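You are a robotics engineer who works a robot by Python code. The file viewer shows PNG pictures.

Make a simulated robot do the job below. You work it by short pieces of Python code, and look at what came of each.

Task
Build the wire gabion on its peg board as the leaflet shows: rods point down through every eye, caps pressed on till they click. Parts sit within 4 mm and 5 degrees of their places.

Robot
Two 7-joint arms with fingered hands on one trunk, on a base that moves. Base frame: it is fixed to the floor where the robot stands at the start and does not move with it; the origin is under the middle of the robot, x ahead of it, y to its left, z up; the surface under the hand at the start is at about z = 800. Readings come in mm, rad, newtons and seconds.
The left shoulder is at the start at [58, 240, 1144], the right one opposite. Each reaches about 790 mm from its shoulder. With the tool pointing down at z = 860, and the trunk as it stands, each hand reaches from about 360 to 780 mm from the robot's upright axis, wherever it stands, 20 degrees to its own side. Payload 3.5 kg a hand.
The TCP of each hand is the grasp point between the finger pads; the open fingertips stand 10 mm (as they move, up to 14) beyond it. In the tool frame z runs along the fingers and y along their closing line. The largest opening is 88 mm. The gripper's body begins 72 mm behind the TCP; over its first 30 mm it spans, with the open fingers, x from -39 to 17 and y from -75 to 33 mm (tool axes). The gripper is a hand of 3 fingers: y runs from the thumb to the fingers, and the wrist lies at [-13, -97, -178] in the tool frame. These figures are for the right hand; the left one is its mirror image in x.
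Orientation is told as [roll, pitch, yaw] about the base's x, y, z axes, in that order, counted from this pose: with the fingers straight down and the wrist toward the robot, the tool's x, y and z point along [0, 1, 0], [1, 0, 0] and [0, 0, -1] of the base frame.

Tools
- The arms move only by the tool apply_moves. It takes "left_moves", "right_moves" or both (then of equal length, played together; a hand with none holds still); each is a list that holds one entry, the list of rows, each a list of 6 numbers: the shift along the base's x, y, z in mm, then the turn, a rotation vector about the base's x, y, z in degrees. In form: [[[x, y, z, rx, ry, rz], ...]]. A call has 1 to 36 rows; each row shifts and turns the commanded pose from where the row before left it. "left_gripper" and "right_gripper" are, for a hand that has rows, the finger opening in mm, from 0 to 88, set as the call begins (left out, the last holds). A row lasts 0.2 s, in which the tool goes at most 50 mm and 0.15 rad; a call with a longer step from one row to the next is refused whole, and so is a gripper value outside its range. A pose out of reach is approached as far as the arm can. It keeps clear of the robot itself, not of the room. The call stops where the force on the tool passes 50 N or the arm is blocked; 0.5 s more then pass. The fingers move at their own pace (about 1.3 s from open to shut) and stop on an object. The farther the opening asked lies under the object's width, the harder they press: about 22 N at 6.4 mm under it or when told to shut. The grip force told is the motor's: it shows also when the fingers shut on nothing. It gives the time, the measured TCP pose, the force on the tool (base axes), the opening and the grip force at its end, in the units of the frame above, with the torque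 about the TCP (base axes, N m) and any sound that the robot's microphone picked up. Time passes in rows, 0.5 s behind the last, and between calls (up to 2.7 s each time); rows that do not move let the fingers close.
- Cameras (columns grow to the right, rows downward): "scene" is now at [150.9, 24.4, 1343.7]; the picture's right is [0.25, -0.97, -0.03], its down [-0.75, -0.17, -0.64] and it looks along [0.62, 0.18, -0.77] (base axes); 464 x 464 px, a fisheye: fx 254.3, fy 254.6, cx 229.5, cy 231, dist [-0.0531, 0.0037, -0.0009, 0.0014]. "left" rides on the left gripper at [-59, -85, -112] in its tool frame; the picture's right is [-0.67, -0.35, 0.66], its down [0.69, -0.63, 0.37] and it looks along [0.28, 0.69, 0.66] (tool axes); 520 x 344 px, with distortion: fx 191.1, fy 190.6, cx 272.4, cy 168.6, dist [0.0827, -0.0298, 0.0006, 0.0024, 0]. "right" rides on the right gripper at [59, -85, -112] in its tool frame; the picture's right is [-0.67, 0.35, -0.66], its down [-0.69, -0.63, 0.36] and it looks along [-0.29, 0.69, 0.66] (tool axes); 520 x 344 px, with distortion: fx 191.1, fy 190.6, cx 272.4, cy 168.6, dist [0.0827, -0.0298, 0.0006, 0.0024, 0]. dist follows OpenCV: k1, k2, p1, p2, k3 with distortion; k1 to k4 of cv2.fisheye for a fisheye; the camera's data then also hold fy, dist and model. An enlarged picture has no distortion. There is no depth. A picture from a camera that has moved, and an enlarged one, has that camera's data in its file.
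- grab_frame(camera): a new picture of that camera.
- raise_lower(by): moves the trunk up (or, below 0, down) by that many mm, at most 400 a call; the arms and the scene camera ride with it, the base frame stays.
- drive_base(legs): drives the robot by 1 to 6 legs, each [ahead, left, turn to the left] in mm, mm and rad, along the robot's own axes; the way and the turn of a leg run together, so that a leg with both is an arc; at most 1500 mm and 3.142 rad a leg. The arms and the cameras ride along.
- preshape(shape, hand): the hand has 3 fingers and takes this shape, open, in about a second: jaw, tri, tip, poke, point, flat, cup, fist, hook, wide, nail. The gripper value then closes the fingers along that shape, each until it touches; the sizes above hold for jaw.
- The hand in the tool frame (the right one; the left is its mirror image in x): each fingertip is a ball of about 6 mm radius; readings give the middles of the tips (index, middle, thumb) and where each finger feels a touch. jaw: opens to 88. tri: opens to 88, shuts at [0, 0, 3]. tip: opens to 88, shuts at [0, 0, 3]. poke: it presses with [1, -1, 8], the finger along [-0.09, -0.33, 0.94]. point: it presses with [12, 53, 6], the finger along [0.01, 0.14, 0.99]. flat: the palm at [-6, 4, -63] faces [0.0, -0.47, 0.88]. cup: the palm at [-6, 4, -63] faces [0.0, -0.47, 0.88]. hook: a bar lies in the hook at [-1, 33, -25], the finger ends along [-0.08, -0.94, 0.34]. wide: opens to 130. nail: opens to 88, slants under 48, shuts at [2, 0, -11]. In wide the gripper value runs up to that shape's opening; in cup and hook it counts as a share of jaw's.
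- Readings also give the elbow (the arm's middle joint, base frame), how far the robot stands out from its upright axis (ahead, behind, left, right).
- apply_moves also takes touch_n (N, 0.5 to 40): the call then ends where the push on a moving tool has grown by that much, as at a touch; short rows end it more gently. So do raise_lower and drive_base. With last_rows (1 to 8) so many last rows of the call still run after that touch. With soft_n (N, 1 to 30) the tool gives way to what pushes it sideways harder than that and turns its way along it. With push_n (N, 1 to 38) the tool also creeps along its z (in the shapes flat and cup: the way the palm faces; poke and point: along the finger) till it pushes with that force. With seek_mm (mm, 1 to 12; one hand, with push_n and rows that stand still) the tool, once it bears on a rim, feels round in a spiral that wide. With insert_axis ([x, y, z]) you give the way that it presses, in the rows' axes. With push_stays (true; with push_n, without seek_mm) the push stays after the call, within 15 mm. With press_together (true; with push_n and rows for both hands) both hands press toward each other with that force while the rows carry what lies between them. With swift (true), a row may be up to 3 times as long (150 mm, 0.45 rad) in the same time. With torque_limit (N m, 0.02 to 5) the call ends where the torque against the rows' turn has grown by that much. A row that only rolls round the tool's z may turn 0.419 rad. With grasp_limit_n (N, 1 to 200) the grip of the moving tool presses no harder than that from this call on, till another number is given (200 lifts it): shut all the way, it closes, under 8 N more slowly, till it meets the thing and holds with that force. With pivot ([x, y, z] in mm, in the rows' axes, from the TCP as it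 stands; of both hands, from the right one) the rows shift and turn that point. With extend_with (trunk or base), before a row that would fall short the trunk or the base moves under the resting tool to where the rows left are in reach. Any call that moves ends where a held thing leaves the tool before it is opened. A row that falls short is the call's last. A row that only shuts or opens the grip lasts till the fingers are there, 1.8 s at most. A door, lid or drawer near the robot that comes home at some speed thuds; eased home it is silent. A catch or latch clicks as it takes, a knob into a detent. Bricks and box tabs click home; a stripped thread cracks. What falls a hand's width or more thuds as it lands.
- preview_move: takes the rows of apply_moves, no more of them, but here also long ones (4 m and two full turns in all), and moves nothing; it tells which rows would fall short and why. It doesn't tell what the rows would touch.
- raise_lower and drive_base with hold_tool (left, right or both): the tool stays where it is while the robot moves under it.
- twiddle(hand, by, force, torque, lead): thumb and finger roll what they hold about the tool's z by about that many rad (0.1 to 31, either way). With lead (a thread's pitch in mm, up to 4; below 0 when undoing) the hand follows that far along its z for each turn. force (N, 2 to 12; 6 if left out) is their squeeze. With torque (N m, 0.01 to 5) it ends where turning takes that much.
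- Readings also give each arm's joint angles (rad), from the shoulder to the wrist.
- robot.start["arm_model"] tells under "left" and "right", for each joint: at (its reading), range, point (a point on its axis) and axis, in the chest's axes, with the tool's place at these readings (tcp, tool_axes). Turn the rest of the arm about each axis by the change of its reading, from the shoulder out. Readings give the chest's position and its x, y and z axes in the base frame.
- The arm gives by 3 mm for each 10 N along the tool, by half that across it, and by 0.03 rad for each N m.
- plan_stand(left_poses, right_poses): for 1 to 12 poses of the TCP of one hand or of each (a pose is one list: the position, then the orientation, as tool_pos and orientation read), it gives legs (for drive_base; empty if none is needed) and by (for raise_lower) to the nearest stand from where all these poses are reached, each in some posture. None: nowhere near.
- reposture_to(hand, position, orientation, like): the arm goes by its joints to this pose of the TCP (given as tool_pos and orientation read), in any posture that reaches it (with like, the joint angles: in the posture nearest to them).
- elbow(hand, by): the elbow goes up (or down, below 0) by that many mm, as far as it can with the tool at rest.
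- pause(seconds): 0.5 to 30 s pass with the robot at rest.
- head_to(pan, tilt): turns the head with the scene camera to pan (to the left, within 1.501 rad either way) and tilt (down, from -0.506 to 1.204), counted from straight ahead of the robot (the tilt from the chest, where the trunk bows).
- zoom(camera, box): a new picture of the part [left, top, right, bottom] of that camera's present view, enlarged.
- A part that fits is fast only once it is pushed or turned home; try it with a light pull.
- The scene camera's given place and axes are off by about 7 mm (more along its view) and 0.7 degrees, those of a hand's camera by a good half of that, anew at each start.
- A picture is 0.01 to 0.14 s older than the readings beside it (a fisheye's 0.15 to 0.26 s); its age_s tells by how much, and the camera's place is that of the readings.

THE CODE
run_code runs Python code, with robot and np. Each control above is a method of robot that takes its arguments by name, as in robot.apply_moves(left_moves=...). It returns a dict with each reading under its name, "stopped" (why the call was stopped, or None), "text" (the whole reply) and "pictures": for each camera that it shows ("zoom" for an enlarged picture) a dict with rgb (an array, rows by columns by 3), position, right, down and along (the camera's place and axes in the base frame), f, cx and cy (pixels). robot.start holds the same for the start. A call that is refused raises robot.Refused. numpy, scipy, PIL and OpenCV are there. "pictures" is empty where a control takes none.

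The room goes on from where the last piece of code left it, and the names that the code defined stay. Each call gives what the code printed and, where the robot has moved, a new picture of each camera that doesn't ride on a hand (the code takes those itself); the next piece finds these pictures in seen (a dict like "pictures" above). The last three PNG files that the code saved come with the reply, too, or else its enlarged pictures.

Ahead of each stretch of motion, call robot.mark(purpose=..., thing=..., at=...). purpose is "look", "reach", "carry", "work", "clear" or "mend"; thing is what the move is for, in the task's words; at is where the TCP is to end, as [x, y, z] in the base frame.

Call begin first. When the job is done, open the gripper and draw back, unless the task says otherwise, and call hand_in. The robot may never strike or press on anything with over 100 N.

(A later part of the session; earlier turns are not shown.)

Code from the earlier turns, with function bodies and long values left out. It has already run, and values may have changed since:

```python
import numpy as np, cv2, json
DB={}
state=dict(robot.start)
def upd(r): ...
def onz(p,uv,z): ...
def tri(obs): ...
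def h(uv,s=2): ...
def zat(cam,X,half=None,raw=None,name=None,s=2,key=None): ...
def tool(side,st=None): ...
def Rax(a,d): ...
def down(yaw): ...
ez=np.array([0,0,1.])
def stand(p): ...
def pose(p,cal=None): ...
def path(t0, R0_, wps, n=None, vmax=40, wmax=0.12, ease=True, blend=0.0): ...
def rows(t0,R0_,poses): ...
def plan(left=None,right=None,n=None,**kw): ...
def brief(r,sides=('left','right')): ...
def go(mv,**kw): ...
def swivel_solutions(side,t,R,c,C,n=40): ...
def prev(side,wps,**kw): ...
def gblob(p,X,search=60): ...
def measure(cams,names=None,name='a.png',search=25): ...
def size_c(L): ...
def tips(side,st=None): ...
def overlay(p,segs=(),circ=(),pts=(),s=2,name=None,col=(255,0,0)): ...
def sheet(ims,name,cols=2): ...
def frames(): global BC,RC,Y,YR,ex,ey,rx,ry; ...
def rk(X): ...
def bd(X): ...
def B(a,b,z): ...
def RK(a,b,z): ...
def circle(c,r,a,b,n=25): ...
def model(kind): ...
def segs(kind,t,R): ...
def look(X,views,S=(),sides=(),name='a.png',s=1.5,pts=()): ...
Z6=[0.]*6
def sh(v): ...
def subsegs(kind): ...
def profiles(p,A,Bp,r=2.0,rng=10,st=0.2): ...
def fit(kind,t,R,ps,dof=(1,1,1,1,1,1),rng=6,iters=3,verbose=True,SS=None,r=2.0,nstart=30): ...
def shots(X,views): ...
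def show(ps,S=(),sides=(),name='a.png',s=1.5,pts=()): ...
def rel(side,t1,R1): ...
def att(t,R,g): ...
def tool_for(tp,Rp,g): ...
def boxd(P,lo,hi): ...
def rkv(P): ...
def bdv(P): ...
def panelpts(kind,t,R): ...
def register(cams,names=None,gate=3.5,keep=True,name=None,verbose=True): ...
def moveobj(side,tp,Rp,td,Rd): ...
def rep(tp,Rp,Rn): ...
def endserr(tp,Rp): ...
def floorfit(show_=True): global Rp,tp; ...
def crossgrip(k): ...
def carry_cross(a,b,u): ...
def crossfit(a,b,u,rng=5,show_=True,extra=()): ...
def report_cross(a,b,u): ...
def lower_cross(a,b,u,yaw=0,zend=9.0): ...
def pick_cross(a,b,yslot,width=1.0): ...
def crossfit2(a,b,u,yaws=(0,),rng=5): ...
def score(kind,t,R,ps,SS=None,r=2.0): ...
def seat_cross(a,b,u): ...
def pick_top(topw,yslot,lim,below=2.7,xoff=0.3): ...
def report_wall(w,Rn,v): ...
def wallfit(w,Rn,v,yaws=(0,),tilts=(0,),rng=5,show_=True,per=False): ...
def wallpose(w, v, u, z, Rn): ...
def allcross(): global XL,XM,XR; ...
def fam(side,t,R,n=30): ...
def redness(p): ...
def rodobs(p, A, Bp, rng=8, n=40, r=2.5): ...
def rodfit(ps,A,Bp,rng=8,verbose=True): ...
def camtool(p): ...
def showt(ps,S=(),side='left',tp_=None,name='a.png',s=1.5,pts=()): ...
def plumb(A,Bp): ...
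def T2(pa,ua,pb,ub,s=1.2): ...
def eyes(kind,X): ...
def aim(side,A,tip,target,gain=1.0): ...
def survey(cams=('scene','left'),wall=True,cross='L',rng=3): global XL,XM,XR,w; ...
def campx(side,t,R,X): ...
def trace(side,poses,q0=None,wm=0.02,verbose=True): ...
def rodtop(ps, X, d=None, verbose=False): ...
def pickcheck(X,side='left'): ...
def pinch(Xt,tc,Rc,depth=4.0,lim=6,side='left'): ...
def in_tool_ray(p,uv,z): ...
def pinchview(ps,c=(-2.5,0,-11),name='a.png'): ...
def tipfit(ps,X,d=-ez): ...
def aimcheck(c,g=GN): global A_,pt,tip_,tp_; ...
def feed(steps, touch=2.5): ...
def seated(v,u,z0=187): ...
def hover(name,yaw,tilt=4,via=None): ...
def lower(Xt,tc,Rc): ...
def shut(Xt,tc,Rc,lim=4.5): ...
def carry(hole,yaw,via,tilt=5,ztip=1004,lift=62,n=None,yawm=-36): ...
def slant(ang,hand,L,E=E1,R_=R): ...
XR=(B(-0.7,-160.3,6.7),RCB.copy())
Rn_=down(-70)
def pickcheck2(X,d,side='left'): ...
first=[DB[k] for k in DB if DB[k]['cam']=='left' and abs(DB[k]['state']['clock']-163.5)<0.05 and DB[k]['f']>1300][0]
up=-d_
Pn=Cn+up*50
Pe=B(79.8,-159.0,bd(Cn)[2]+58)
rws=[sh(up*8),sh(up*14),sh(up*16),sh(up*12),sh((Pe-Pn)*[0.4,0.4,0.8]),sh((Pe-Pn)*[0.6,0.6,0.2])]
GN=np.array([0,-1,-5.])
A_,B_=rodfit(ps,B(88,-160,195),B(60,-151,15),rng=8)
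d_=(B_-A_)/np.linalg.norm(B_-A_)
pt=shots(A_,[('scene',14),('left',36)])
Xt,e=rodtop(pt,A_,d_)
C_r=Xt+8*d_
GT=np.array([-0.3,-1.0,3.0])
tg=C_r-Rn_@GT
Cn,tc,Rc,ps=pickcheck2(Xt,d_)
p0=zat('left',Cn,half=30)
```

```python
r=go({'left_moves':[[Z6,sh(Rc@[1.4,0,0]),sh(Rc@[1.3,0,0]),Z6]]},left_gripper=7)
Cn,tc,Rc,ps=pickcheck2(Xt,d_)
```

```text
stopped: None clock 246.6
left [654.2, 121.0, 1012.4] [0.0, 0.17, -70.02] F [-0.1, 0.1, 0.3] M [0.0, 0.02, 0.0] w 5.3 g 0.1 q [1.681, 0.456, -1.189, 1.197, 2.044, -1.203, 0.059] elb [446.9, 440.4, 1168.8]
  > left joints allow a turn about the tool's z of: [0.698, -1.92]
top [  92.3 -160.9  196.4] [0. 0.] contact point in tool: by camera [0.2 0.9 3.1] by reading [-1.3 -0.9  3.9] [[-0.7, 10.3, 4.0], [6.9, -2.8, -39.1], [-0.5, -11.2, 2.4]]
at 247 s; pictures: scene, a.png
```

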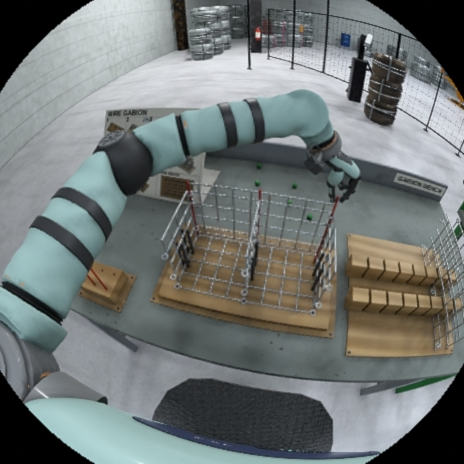

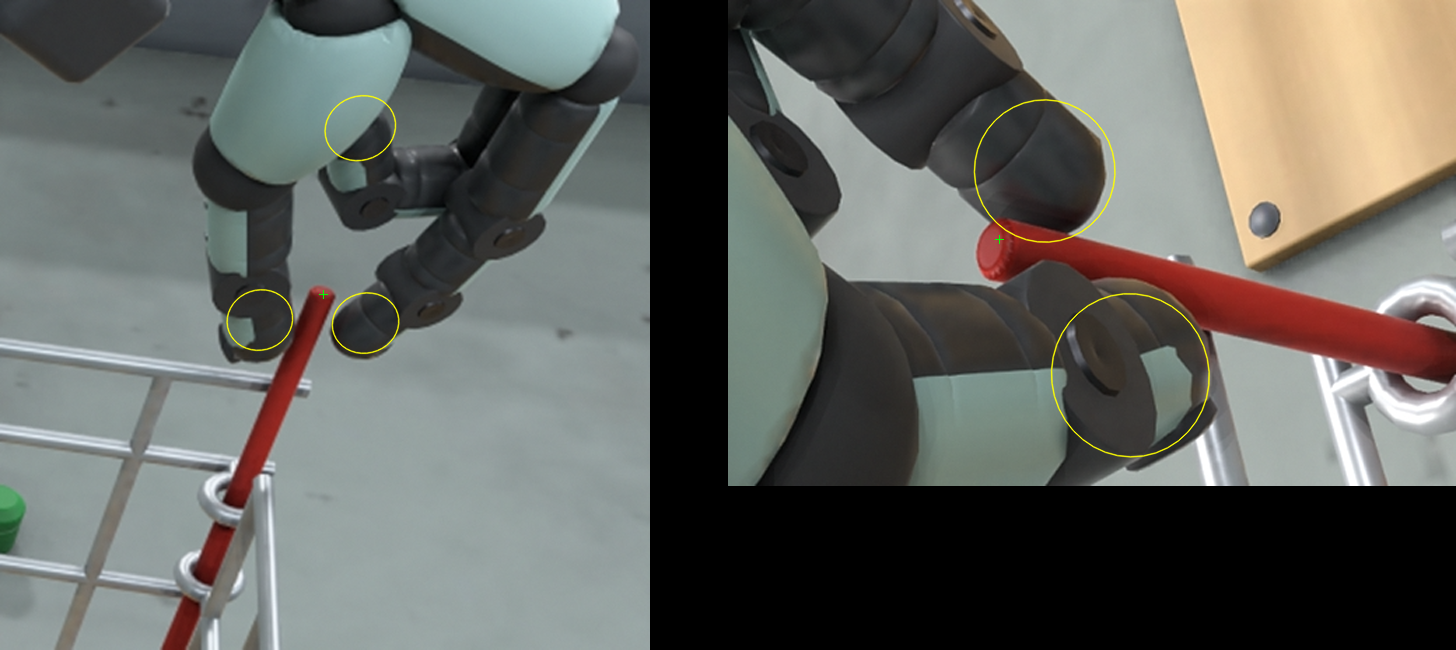

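```python
Xt,e=tri([(ps[0],h((321,294),1.4)),(ps[1],h((993-728,250),1.4))]); tc,Rc=camtool(ps[1]); print(bd(Xt),e)
o=Rc.T@(Xt-tc); dt=Rc.T@d_; print('top',o,'at z=3',o+dt*(3.3-o[2])/dt[2],tc,tool('left')[0])
pinchview([first,zat('left',Cn,half=30)],c=(0,-1.5,3),name='b.png')
```

```text
[  94.1 -161.   195.1] [0.1 0.1]
top [ 2.9  2.2 -3. ] at z=3 [2.1 1.6 3.3] [ 652.2  122.3 1011.7] [ 654.2  121.  1012.4]
at 247 s; pictures: b.png
```

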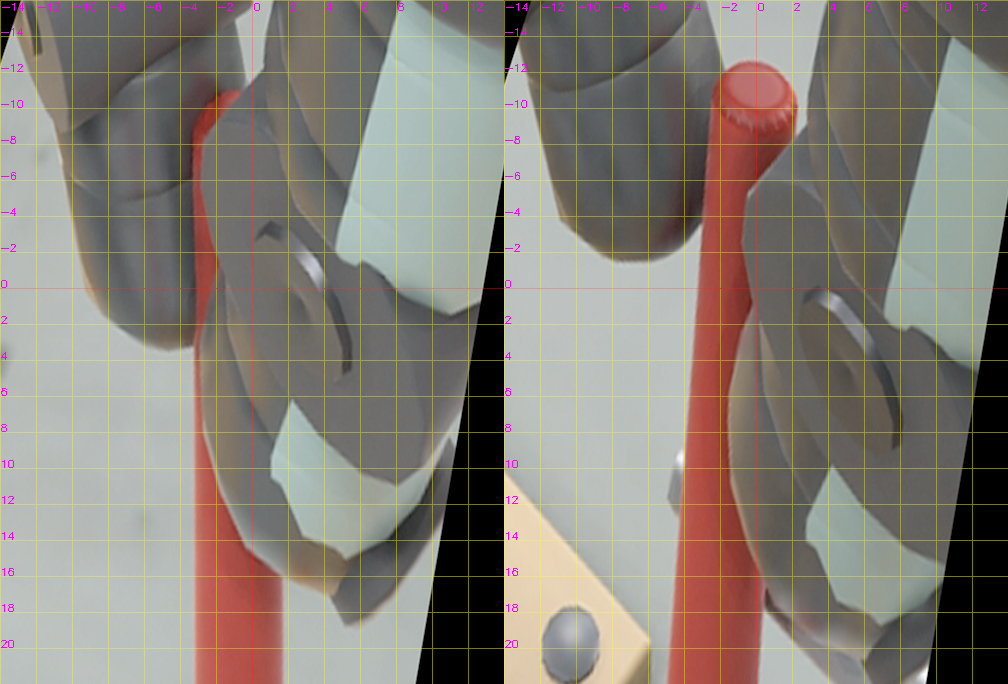

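```python
r=go({'left_moves':[[Z6,Z6]]},left_gripper=0,grasp_limit_n=2.5); print(state['left_fingertips'])
p0=zat('left',Cn,half=30); pinchview([first,p0],c=(0,-1.5,3),name='b.png')
```

```text
stopped: None clock 247.6
left [653.1, 120.6, 1012.1] [0.0, 0.17, -70.02] F [-0.6, -0.8, 0.2] M [0.01, 0.0, 0.02] w 0.0 g 2.8 q [1.681, 0.456, -1.19, 1.199, 2.042, -1.203, 0.061] elb [446.9, 440.4, 1168.8]
  > left_mean force: [-0.34, -0.89, 0.35]
  > left_touch: [[0.6, 1.8, 3.5], -, [0.8, -2.4, 3.5]]
  > right_mean force: [0.0, 0.17, 0.24]
  > left joints allow a turn about the tool's z of: [0.698, -1.92]
[[-0.7, 6.1, 4.6], [6.4, -3.6, -41.8], [0.8, -7.7, 3.4]]
at 248 s; pictures: scene, b.png
```

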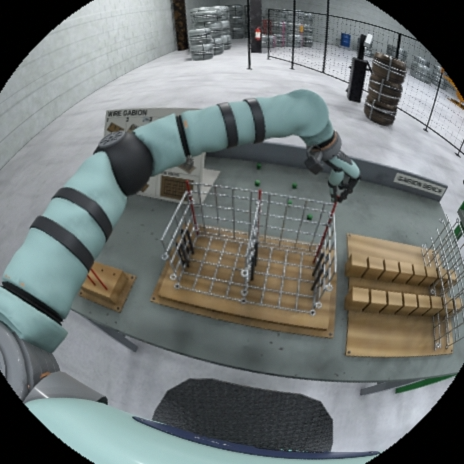

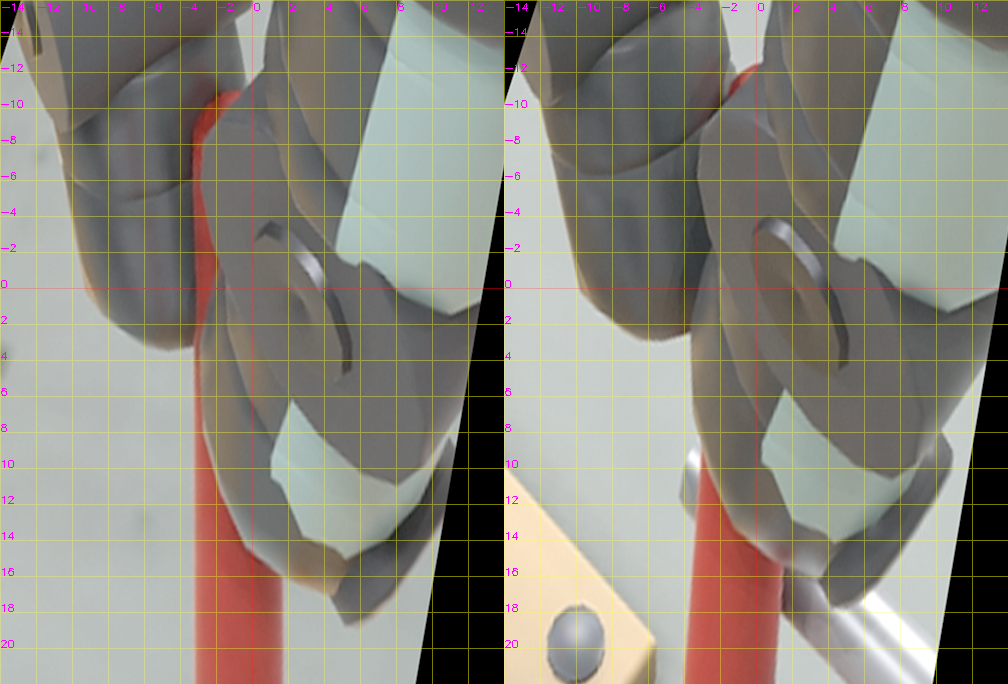

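```python
Cn=B(87.6,-159.9,190); E=B(78.2,-157.6,137); up=(Cn-E)/np.linalg.norm(Cn-E); up=up*[0.85,0.85,1]; up/=np.linalg.norm(up)
Pn=Cn+up*52; Pe=B(79.8,-159.0,190+59)
rws=[sh(up*k) for k in(4,8,10,10,10,10)]+[sh((Pe-Pn)*k) for k in([0.2,0.2,0.6],[0.3,0.3,0.3],[0.3,0.3,0.1],[0.2,0.2,0])]
r=go({'left_moves':[rws]}); print(state['left_fingertips'])
aimcheck(0,GN); pinchview([p0,zat('left',A_-8*ez,half=30)],c=(0,-1.5,3),name='b.png')
```

```text
stopped: None clock 249.9
left [645.3, 120.9, 1070.3] [0.0, 0.17, -69.9] F [0.0, -0.1, 0.4] M [-0.01, 0.01, 0.0] w 0.0 g 2.7 q [1.773, 0.485, -1.148, 1.206, 2.128, -1.304, 0.131] elb [444.2, 440.0, 1203.8]
  > left joints allow a turn about the tool's z of: [0.698, -1.745]
[[-1.4, 2.0, 3.0], [6.6, -2.8, -43.2], [-0.3, -5.6, 1.9]]
n [14, 22] rms 0.05 width 4.15 lean [14.1 -3.1]
top [ 109.7 -166.5  255.8] line tip [  63.1 -151.9   61.8] tip [  58.2 -148.    82.8] [2.6 2.6]
at 250 s; pictures: scene, a.png, b.png
```

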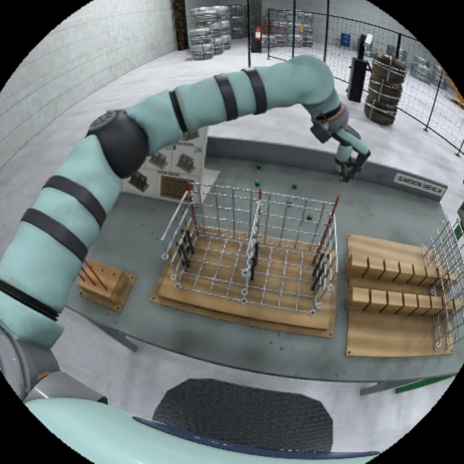

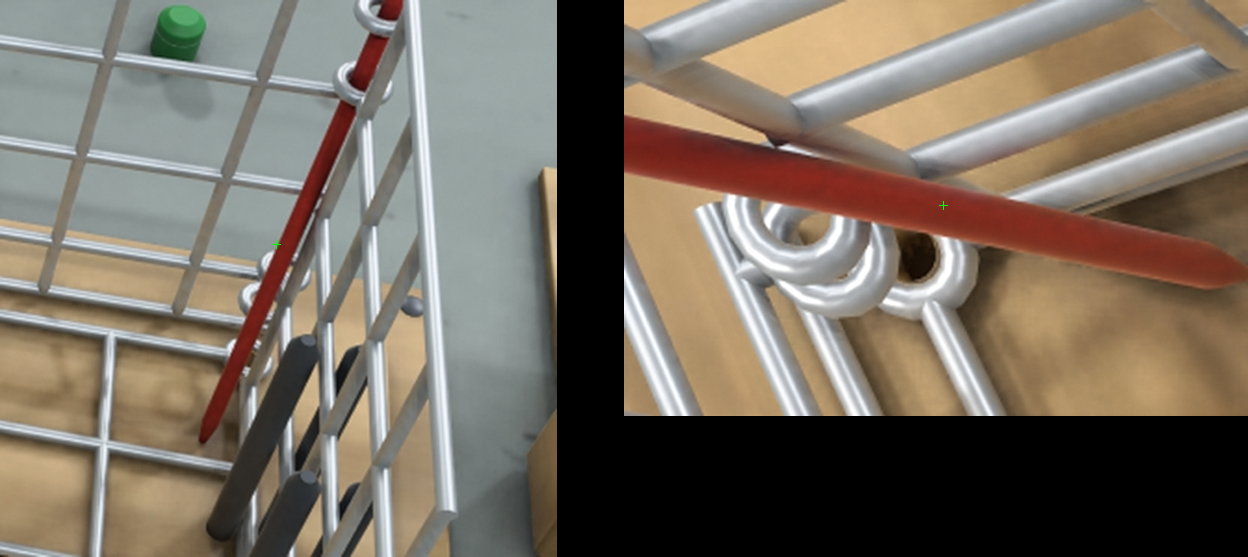

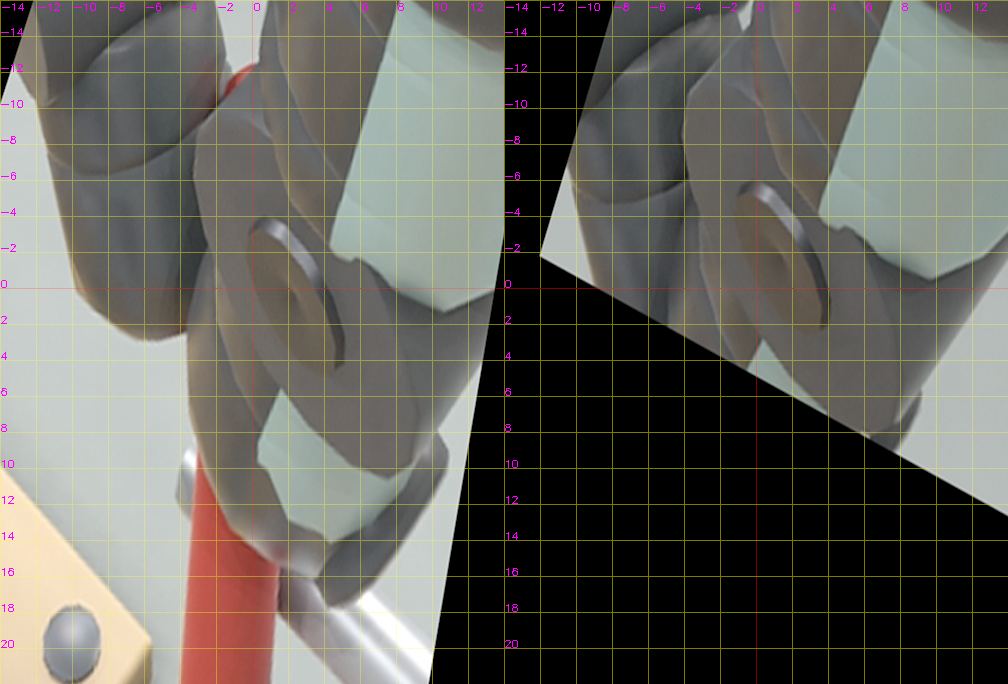

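```python
register(['scene','left'],verbose=True)
ps=shots(B(78,-158,110),[('scene',45),('left',80)])
A_,B_=rodfit(ps,B(94,-161,193),B(52,-149,15),rng=8); print(bd(A_),bd(B_)); d_=(B_-A_)/np.linalg.norm(B_-A_)
pt=shots(A_,[('scene',14),('left',36)]); Xt,e=rodtop(pt,A_,d_); print('top',bd(Xt),e)
survey(cross='R',rng=3)
show(ps+pt,[np.array([A_,B_])]+segs('cross',*XR),s=1.2,pts=[Xt])
robot.mark(purpose='mend',thing='third back rod',at=[float(x) for x in Xt])
r=upd(robot.preshape(shape='tri',hand='left')); print(state['left_fingertips'])
```

```text
scene fix [-0.8 -0.4 -0.4] [-0.2  0.3  0. ] {'sFL': 0.2, 'sFR': 0.3, 'sBR': 0.6, 'rFL': 0.0, 'rFR': 0.3, 'rBL': 0.1, 'bFL': 0.2, 'bFR': 0.1, 'bBR': 0.1}
left fix [-0.9  2.8 -1.3] [-1.  -0.5 -0.2] {'rBL': 0.1}
n [36, 36] rms 0.06 width 4.1 lean [14.1 -3.1]
[  94.9 -161.9  193. ] [  52.1 -148.4   15. ]
top [  96.3 -162.6  193.8] [0.1 0.1]
wall eyes [[-0.1, 2.2], [1.9, 2.4], [1.0, 2.2], [3.1, 2.4], [2.1, 2.3], [4.2, 2.4]]
R eyes [[-1.0, -1.3], [-0.8, -0.8], [-1.0, 1.5], [-0.8, 2.1]] [ 46.  126.   45.5 125.5]
[[-6.6, 44.7, 3.8], [7.7, 42.9, 3.7], [0.0, -46.2, 3.1]]
at 251 s; pictures: scene, a.png
```

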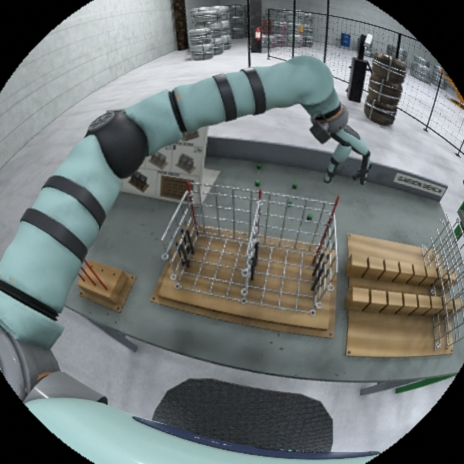

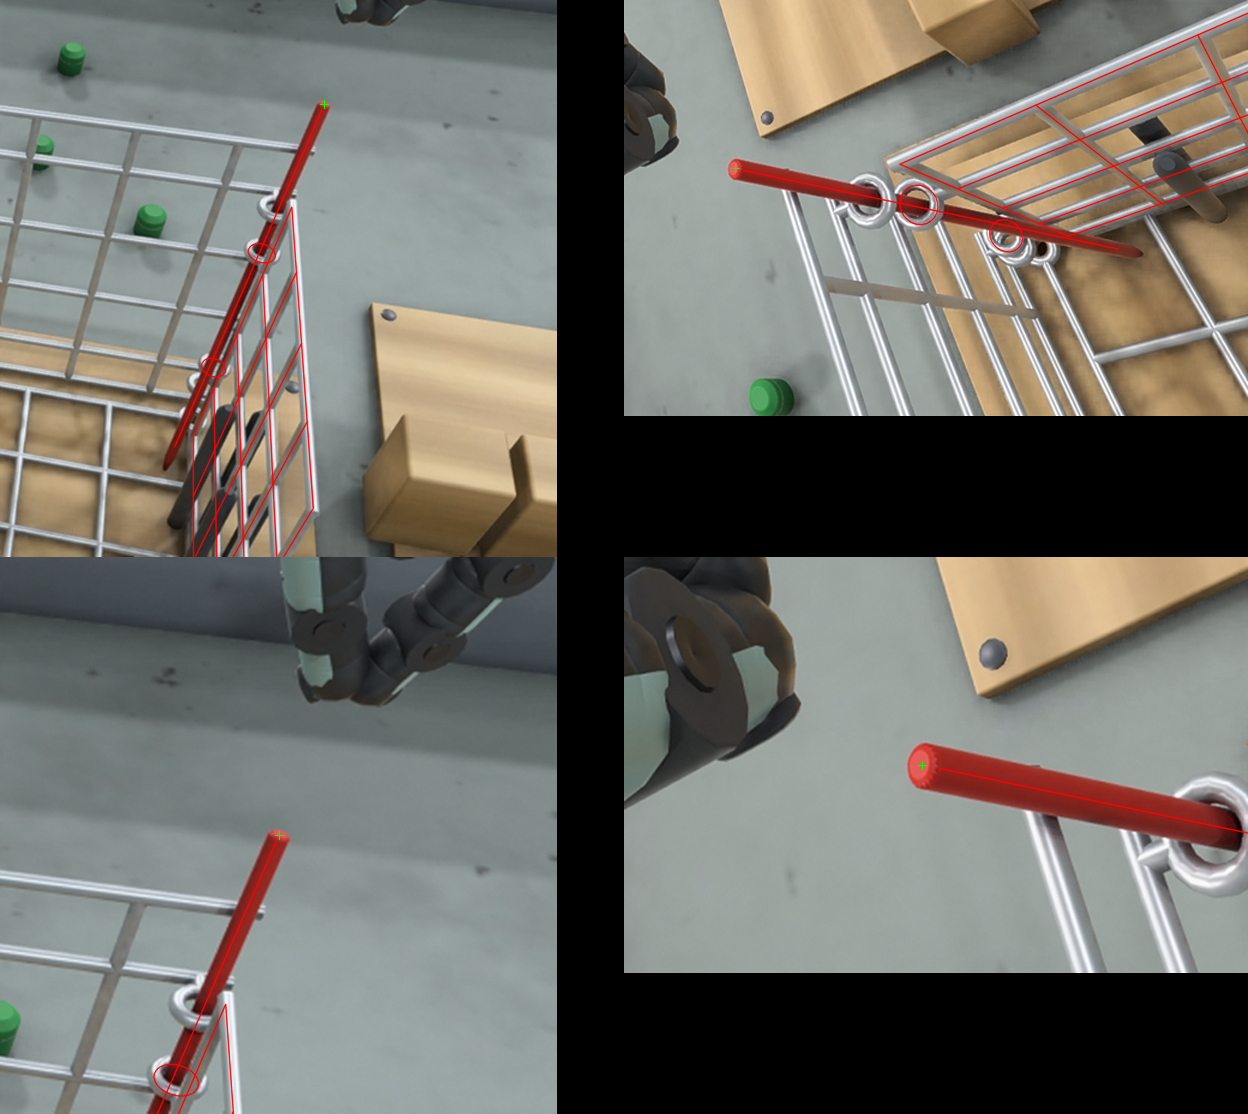

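```python
Rg=down(-12)@Rax([1,0,0],7); Cn=Xt+7*d_; GNC=np.array([-2.6,-1.5,-10.7])
tg=Cn-Rg@GNC; print(tg)
mv=plan(left=[(tg+[0,0,50],Rg)],vmax=40,wmax=0.148,ease=False); pv=robot.preview_move(**mv)['text']; print(pv)
if pv.startswith('every'): r=go(mv,left_gripper=3); print(state['left_fingertips'])
```

```text
[657.1 122.8 995.7]
every row is in reach
left fingertips at the last pose, as now bent (base frame): [[698.0, 108.0, 1037.0], [701.0, 121.0, 1037.0], [608.0, 133.0, 1051.0]]
stopped: None clock 252.8
left [655.3, 121.1, 1047.4] [0.06, 6.88, -12.09] F [-0.2, 0.3, 0.3] M [0.03, 0.02, 0.03] w 51.6 g 0.0 q [2.037, 0.419, -1.564, 1.264, 1.902, -1.335, 1.415] elb [433.7, 395.7, 1264.4]
  > left joints allow a turn about the tool's z of: [1.396, -0.698]
[[-7.1, 47.6, 2.9], [7.1, 25.3, 2.7], [-0.7, -26.2, 2.4]]
at 253 s; pictures: scene
```

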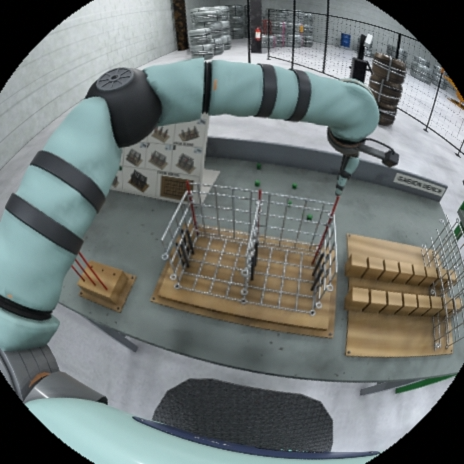

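```python
r=upd(robot.preshape(shape='nail',hand='left')); print(state['left_fingertips'])
t,R=tool('left'); dd=tg-t
r=go({'left_moves':[[sh(dd*k) for k in(0.05,0.1,0.15,0.2,0.25,0.15,0.1)]+[Z6]]},left_gripper=12,grasp_limit_n=200); print(state['left_fingertips'])
ps=shots(Cn,[('scene',12),('left',36)]); showt(ps,[],s=1.4,pts=[Xt])
second=[DB[k] for k in DB if DB[k]['cam']=='left' and abs(DB[k]['state']['clock']-198.4)<0.05 and DB[k]['f']>1300][0]
pinchview([second,ps[1]],name='b.png')
```

```text
[[-0.8, 48.8, 2.3], [8.0, -2.8, -37.8], [-0.2, -48.0, 2.1]]
stopped: None clock 257.8
left [656.9, 122.8, 996.2] [0.06, 6.99, -12.03] F [-0.3, -0.1, 0.6] M [0.03, 0.0, 0.01] w 14.1 g 0.1 q [1.974, 0.391, -1.623, 1.285, 1.801, -1.243, 1.447] elb [438.6, 393.8, 1244.1]
  > left joints allow a turn about the tool's z of: [1.396, -0.873]
[[-3.1, 10.8, -11.1], [7.3, -2.8, -41.1], [-1.7, -13.4, -12.3]]
at 258 s; pictures: scene, a.png, b.png
```

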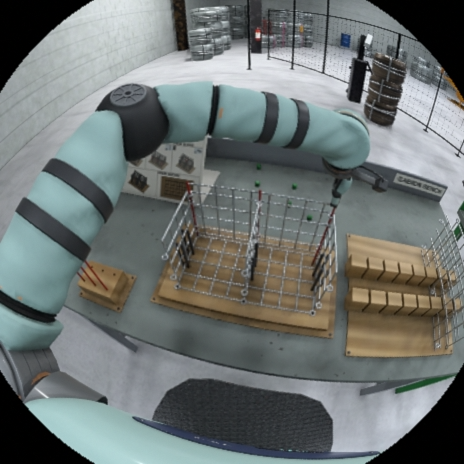

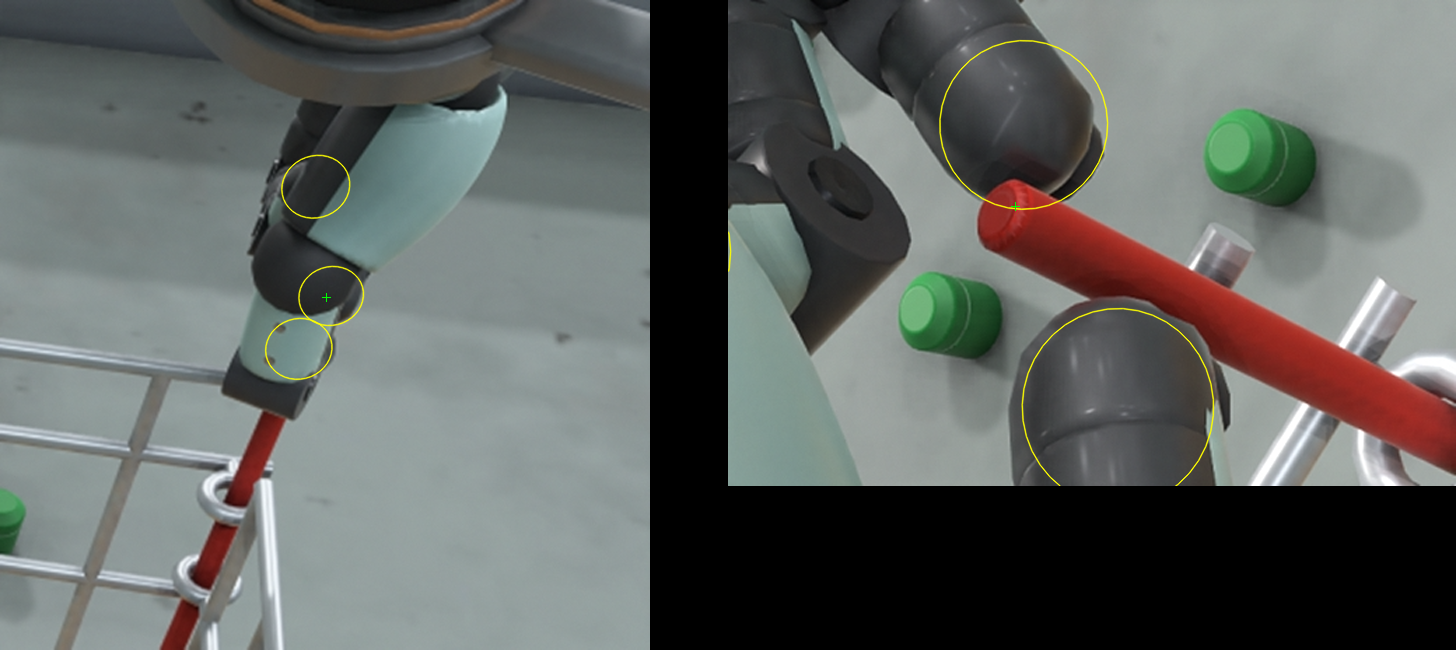

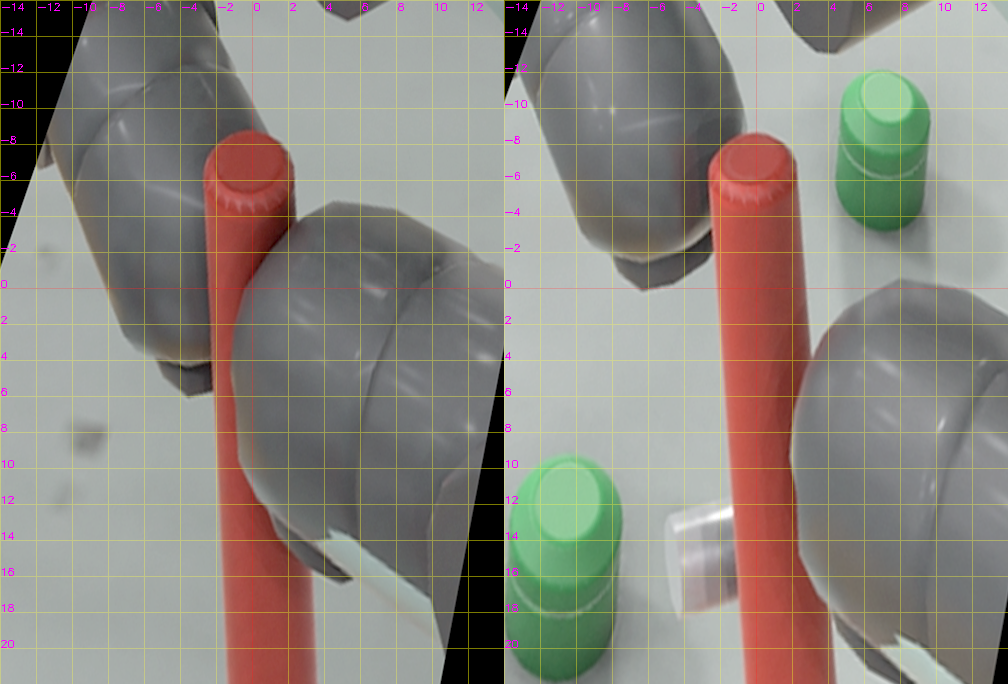

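```python
r=go({'left_moves':[[Z6,Z6]]},left_gripper=0,grasp_limit_n=4.5); print(state['left_fingertips'])
p0=zat('left',Cn,half=30); pinchview([second,p0],name='b.png')
```

```text
stopped: None clock 259.3
left [656.9, 123.0, 996.2] [0.06, 6.99, -12.03] F [0.4, 0.1, 0.6] M [0.02, -0.01, -0.01] w 1.6 g 4.8 q [1.974, 0.391, -1.623, 1.285, 1.801, -1.243, 1.447] elb [438.6, 393.8, 1244.1]
  > left_mean force: [-0.18, -0.03, 0.14]
  > left_touch: [[-3.6, 2.0, -11.2], -, [-2.8, -4.7, -8.8]]
  > right_mean force: [-0.13, 0.11, 0.04]
  > left joints allow a turn about the tool's z of: [1.396, -0.873]
[[-3.9, 4.5, -11.4], [7.3, -3.3, -44.6], [-1.7, -7.9, -11.7]]
at 259 s; pictures: scene, b.png
```

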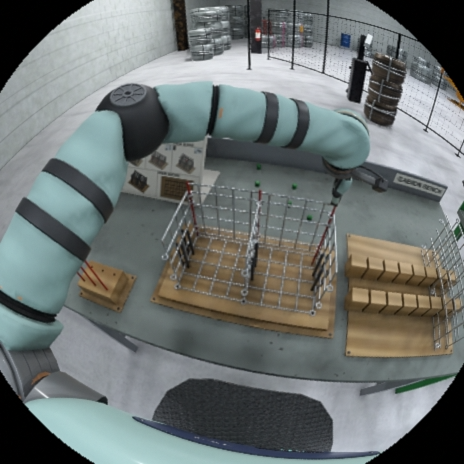

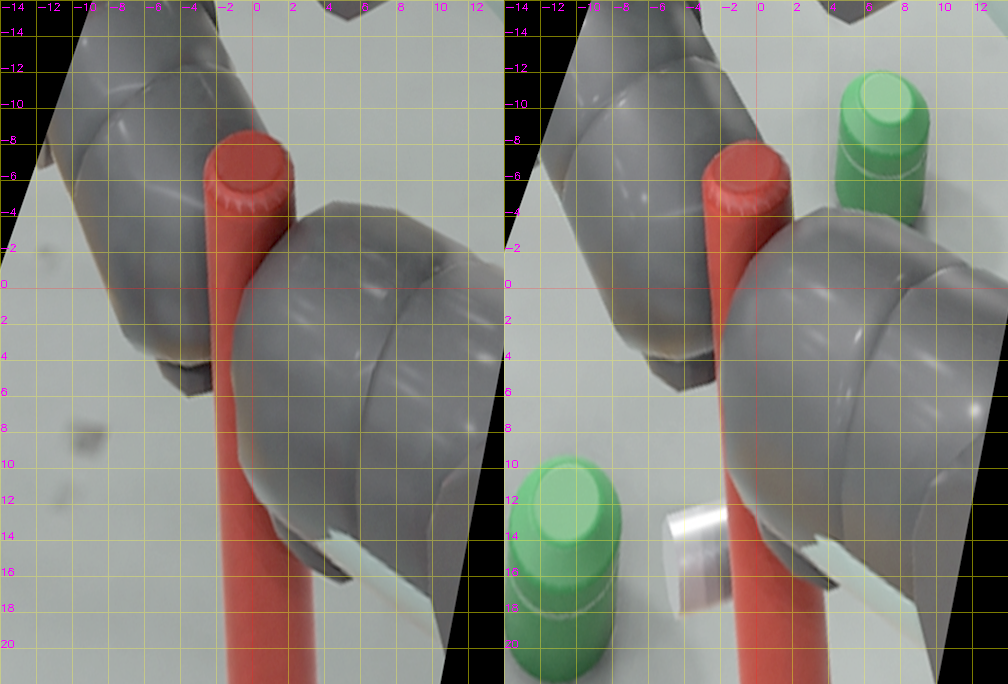

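```python
t,R=tool('left'); Pc=t+R@GNC; print(bd(Pc))
hdir=np.array([np.cos(np.radians(-12)),np.sin(np.radians(-12)),0])
def rodpose(th,zt,E):
    dv=np.sin(np.radians(th))*hdir+np.cos(np.radians(th))*ez; Ld=(137-zt)/np.cos(np.radians(th)); Rn=down(-12)@Rax([1,0,0],th-7 if th>0 else -6)
    return E+dv*(193-Ld)-Rn@GNC,Rn
off=t-rodpose(14.4,0,B(81.5,-157.8,137))[0]; print('model offset',off)
wps=[rodpose(12,8,B(80.8,-157.9,137)),rodpose(8,25,B(79.6,-158.1,137)),rodpose(6.8,45,B(79.4,-158.2,137)),rodpose(5.5,54,B(79.4,-158.3,137)),rodpose(0,57,B(79.6,-158.8,137))]
wps=[(a+off*[0.5,0.5,1],b) for a,b in wps]
mv=plan(left=wps,vmax=9,wmax=0.04); print(len(mv['left_moves'][0]))
r=go(mv,grasp_limit_n=4); print(state['left_fingertips'])
GN=np.array([-2.8,-1,-17.5]); aimcheck(0,GN); t,R=tool('left'); pinchview([p0,zat('left',t+R@GNC,half=30)],name='b.png')
```

```text
[  94.5 -161.8  187.5]
model offset [ 0.8 -0.2  0.5]
10
stopped: None clock 261.7
left [644.9, 124.0, 1059.6] [0.11, -6.02, -11.97] F [0.6, -0.3, -0.2] M [0.02, 0.0, 0.02] w 1.0 g 4.0 q [2.094, 0.518, -1.628, 1.552, 1.585, -1.223, 1.707] elb [424.3, 425.1, 1286.6]
  > left_touch: [[-3.4, 2.0, -10.9], -, [-1.9, -3.3, -9.9]]
  > left joints allow a turn about the tool's z of: [1.92, -0.873]
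[[-3.4, 5.2, -10.0], [7.1, -3.2, -47.1], [-1.7, -7.9, -11.7]]
n [13, 18] rms 0.03 width 4.2 lean [ 0.4 -0.5]
top [  81.4 -159.5  257.4] line tip [  80.2 -157.5   57.4] tip None None
at 262 s; pictures: scene, a.png, b.png
```

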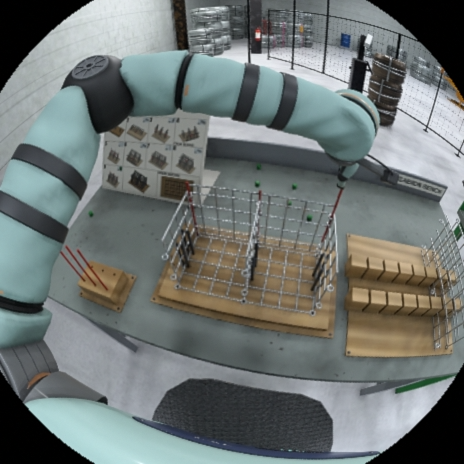

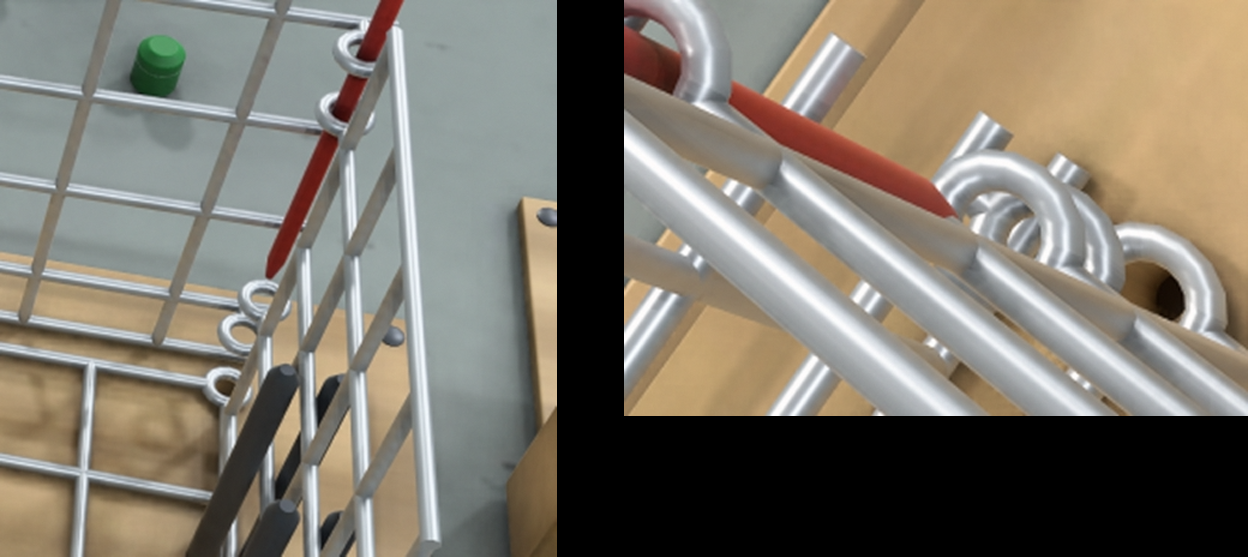

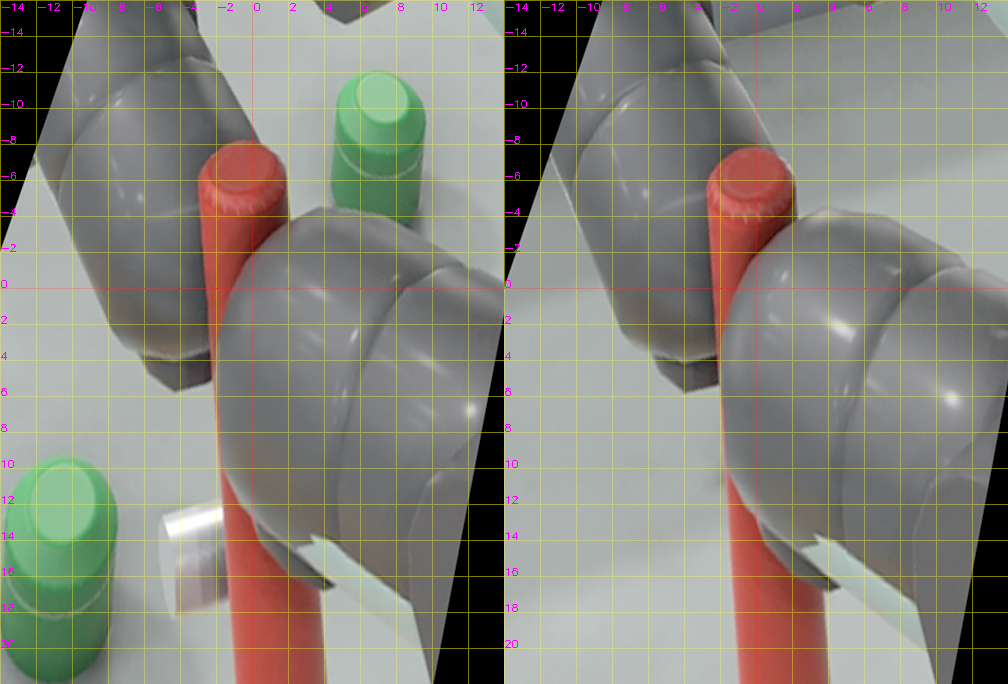

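```python
print('tip',T2(pt[0],(270,277),pt[1],(955-624,222)))
for nm,a,b in(('cross',(265,301),(1008,222)),('wall',(243,333),(1050,252)),('floor',(229,386),(1150,290))): print(nm,T2(pt[0],a,pt[1],(b[0]-624,b[1])))
print('scene only tip at z57',bd(onz(pt[0],h((270,277),1.2),BC[2]+57)[0]),'cross',bd(onz(pt[0],h((265,301),1.2),BC[2]+46.3)[0]),'wall',bd(onz(pt[0],h((243,333),1.2),BC[2]+26.5)[0]),'floor',bd(onz(pt[0],h((229,386),1.2),BC[2]+2.6)[0]))
print('left only tip',bd(onz(pt[1],h((955-624,222),1.2),BC[2]+57)[0]),'cross',bd(onz(pt[1],h((1008-624,222),1.2),BC[2]+46.3)[0]))
```

```text
tip (array([  78.4, -157.8,   58.1]), array([0.2, 0.2]))
cross (array([  79. , -159.6,   46.1]), array([0.5, 0.5]))
wall (array([  80.8, -158.1,   27.5]), array([0.6, 0.6]))
floor (array([  78.8, -159.6,    3.8]), array([0.3, 0.3]))
scene only tip at z57 [  79.4 -157.9   57. ] cross [  79.2 -159.2   46.3] wall [  82.  -157.9   26.5] floor [  79.9 -159.6    2.6]
left only tip [  78.6 -157.8   57. ] cross [  78.6 -160.    46.3]
at 262 s; pictures: none, as the robot has not moved
```

```python
robot.mark(purpose='work',thing='third back rod through the right eyes',at=[644,124,994])
r=feed([(3,3,-1.2,1.2),(15,3,0,0),(8,4,0,0),(12,3,0,0),(10,5,0,0),(12,2.4,0,0),(6,3,0,-1.2)])
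pt=shots(B(80,-160,15),[('scene',12),('left',24)])+shots(B(80,-160,180),[('scene',16),('left',60)]); show(pt,[],s=1.2)
```

```text
stopped: None clock 266.4
left [643.6, 123.3, 994.2] [0.23, -6.02, -11.97] F [1.1, -0.1, -0.4] M [0.02, 0.01, -0.02] w 0.2 g 4.3 q [2.025, 0.476, -1.705, 1.585, 1.428, -1.161, 1.815] elb [435.5, 416.4, 1257.5]
  > left_touch: [[-3.2, 0.7, -10.6], -, [-2.0, -1.6, -11.1]]
  > left joints allow a turn about the tool's z of: [1.92, -1.047]
[[-3.4, 5.2, -10.0], [7.1, -3.2, -47.1], [-1.7, -8.3, -10.5]]
at 266 s; pictures: scene, a.png
```

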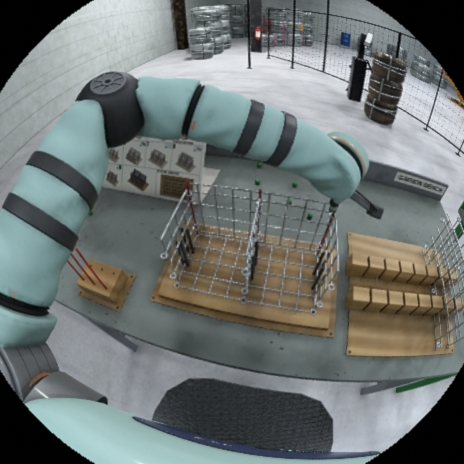

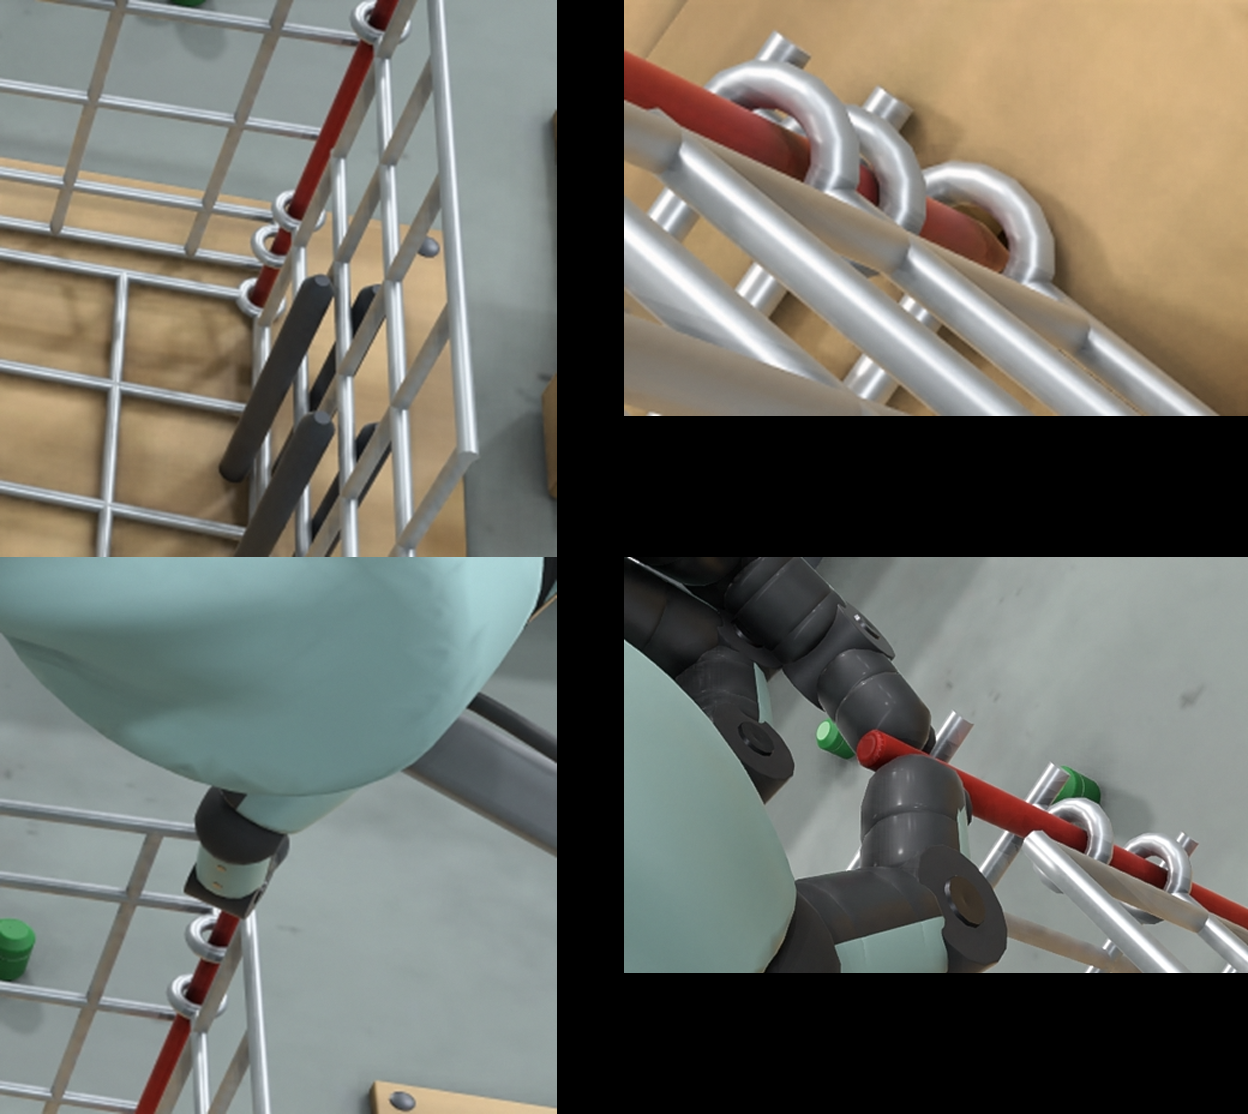

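```python
robot.mark(purpose='clear',thing='third back rod',at=[644,123,1018])
r=go({'left_moves':[[Z6,sh(4*ez),sh(10*ez),sh(10*ez)]]},left_gripper=14,grasp_limit_n=200)
Xt=seated(80,-159)
```

```text
stopped: None clock 268.4
left [641.9, 124.0, 1017.9] [0.23, -6.02, -11.97] F [0.8, -1.0, 0.2] M [0.0, -0.02, -0.01] w 14.2 g 0.0 q [2.059, 0.497, -1.681, 1.587, 1.491, -1.182, 1.78] elb [428.9, 417.3, 1271.1]
  > left joints allow a turn about the tool's z of: [1.92, -1.047]
rod top [  82.7 -157.2  177.5] [3.8 3.8]
at 268 s; pictures: scene, a.png
```

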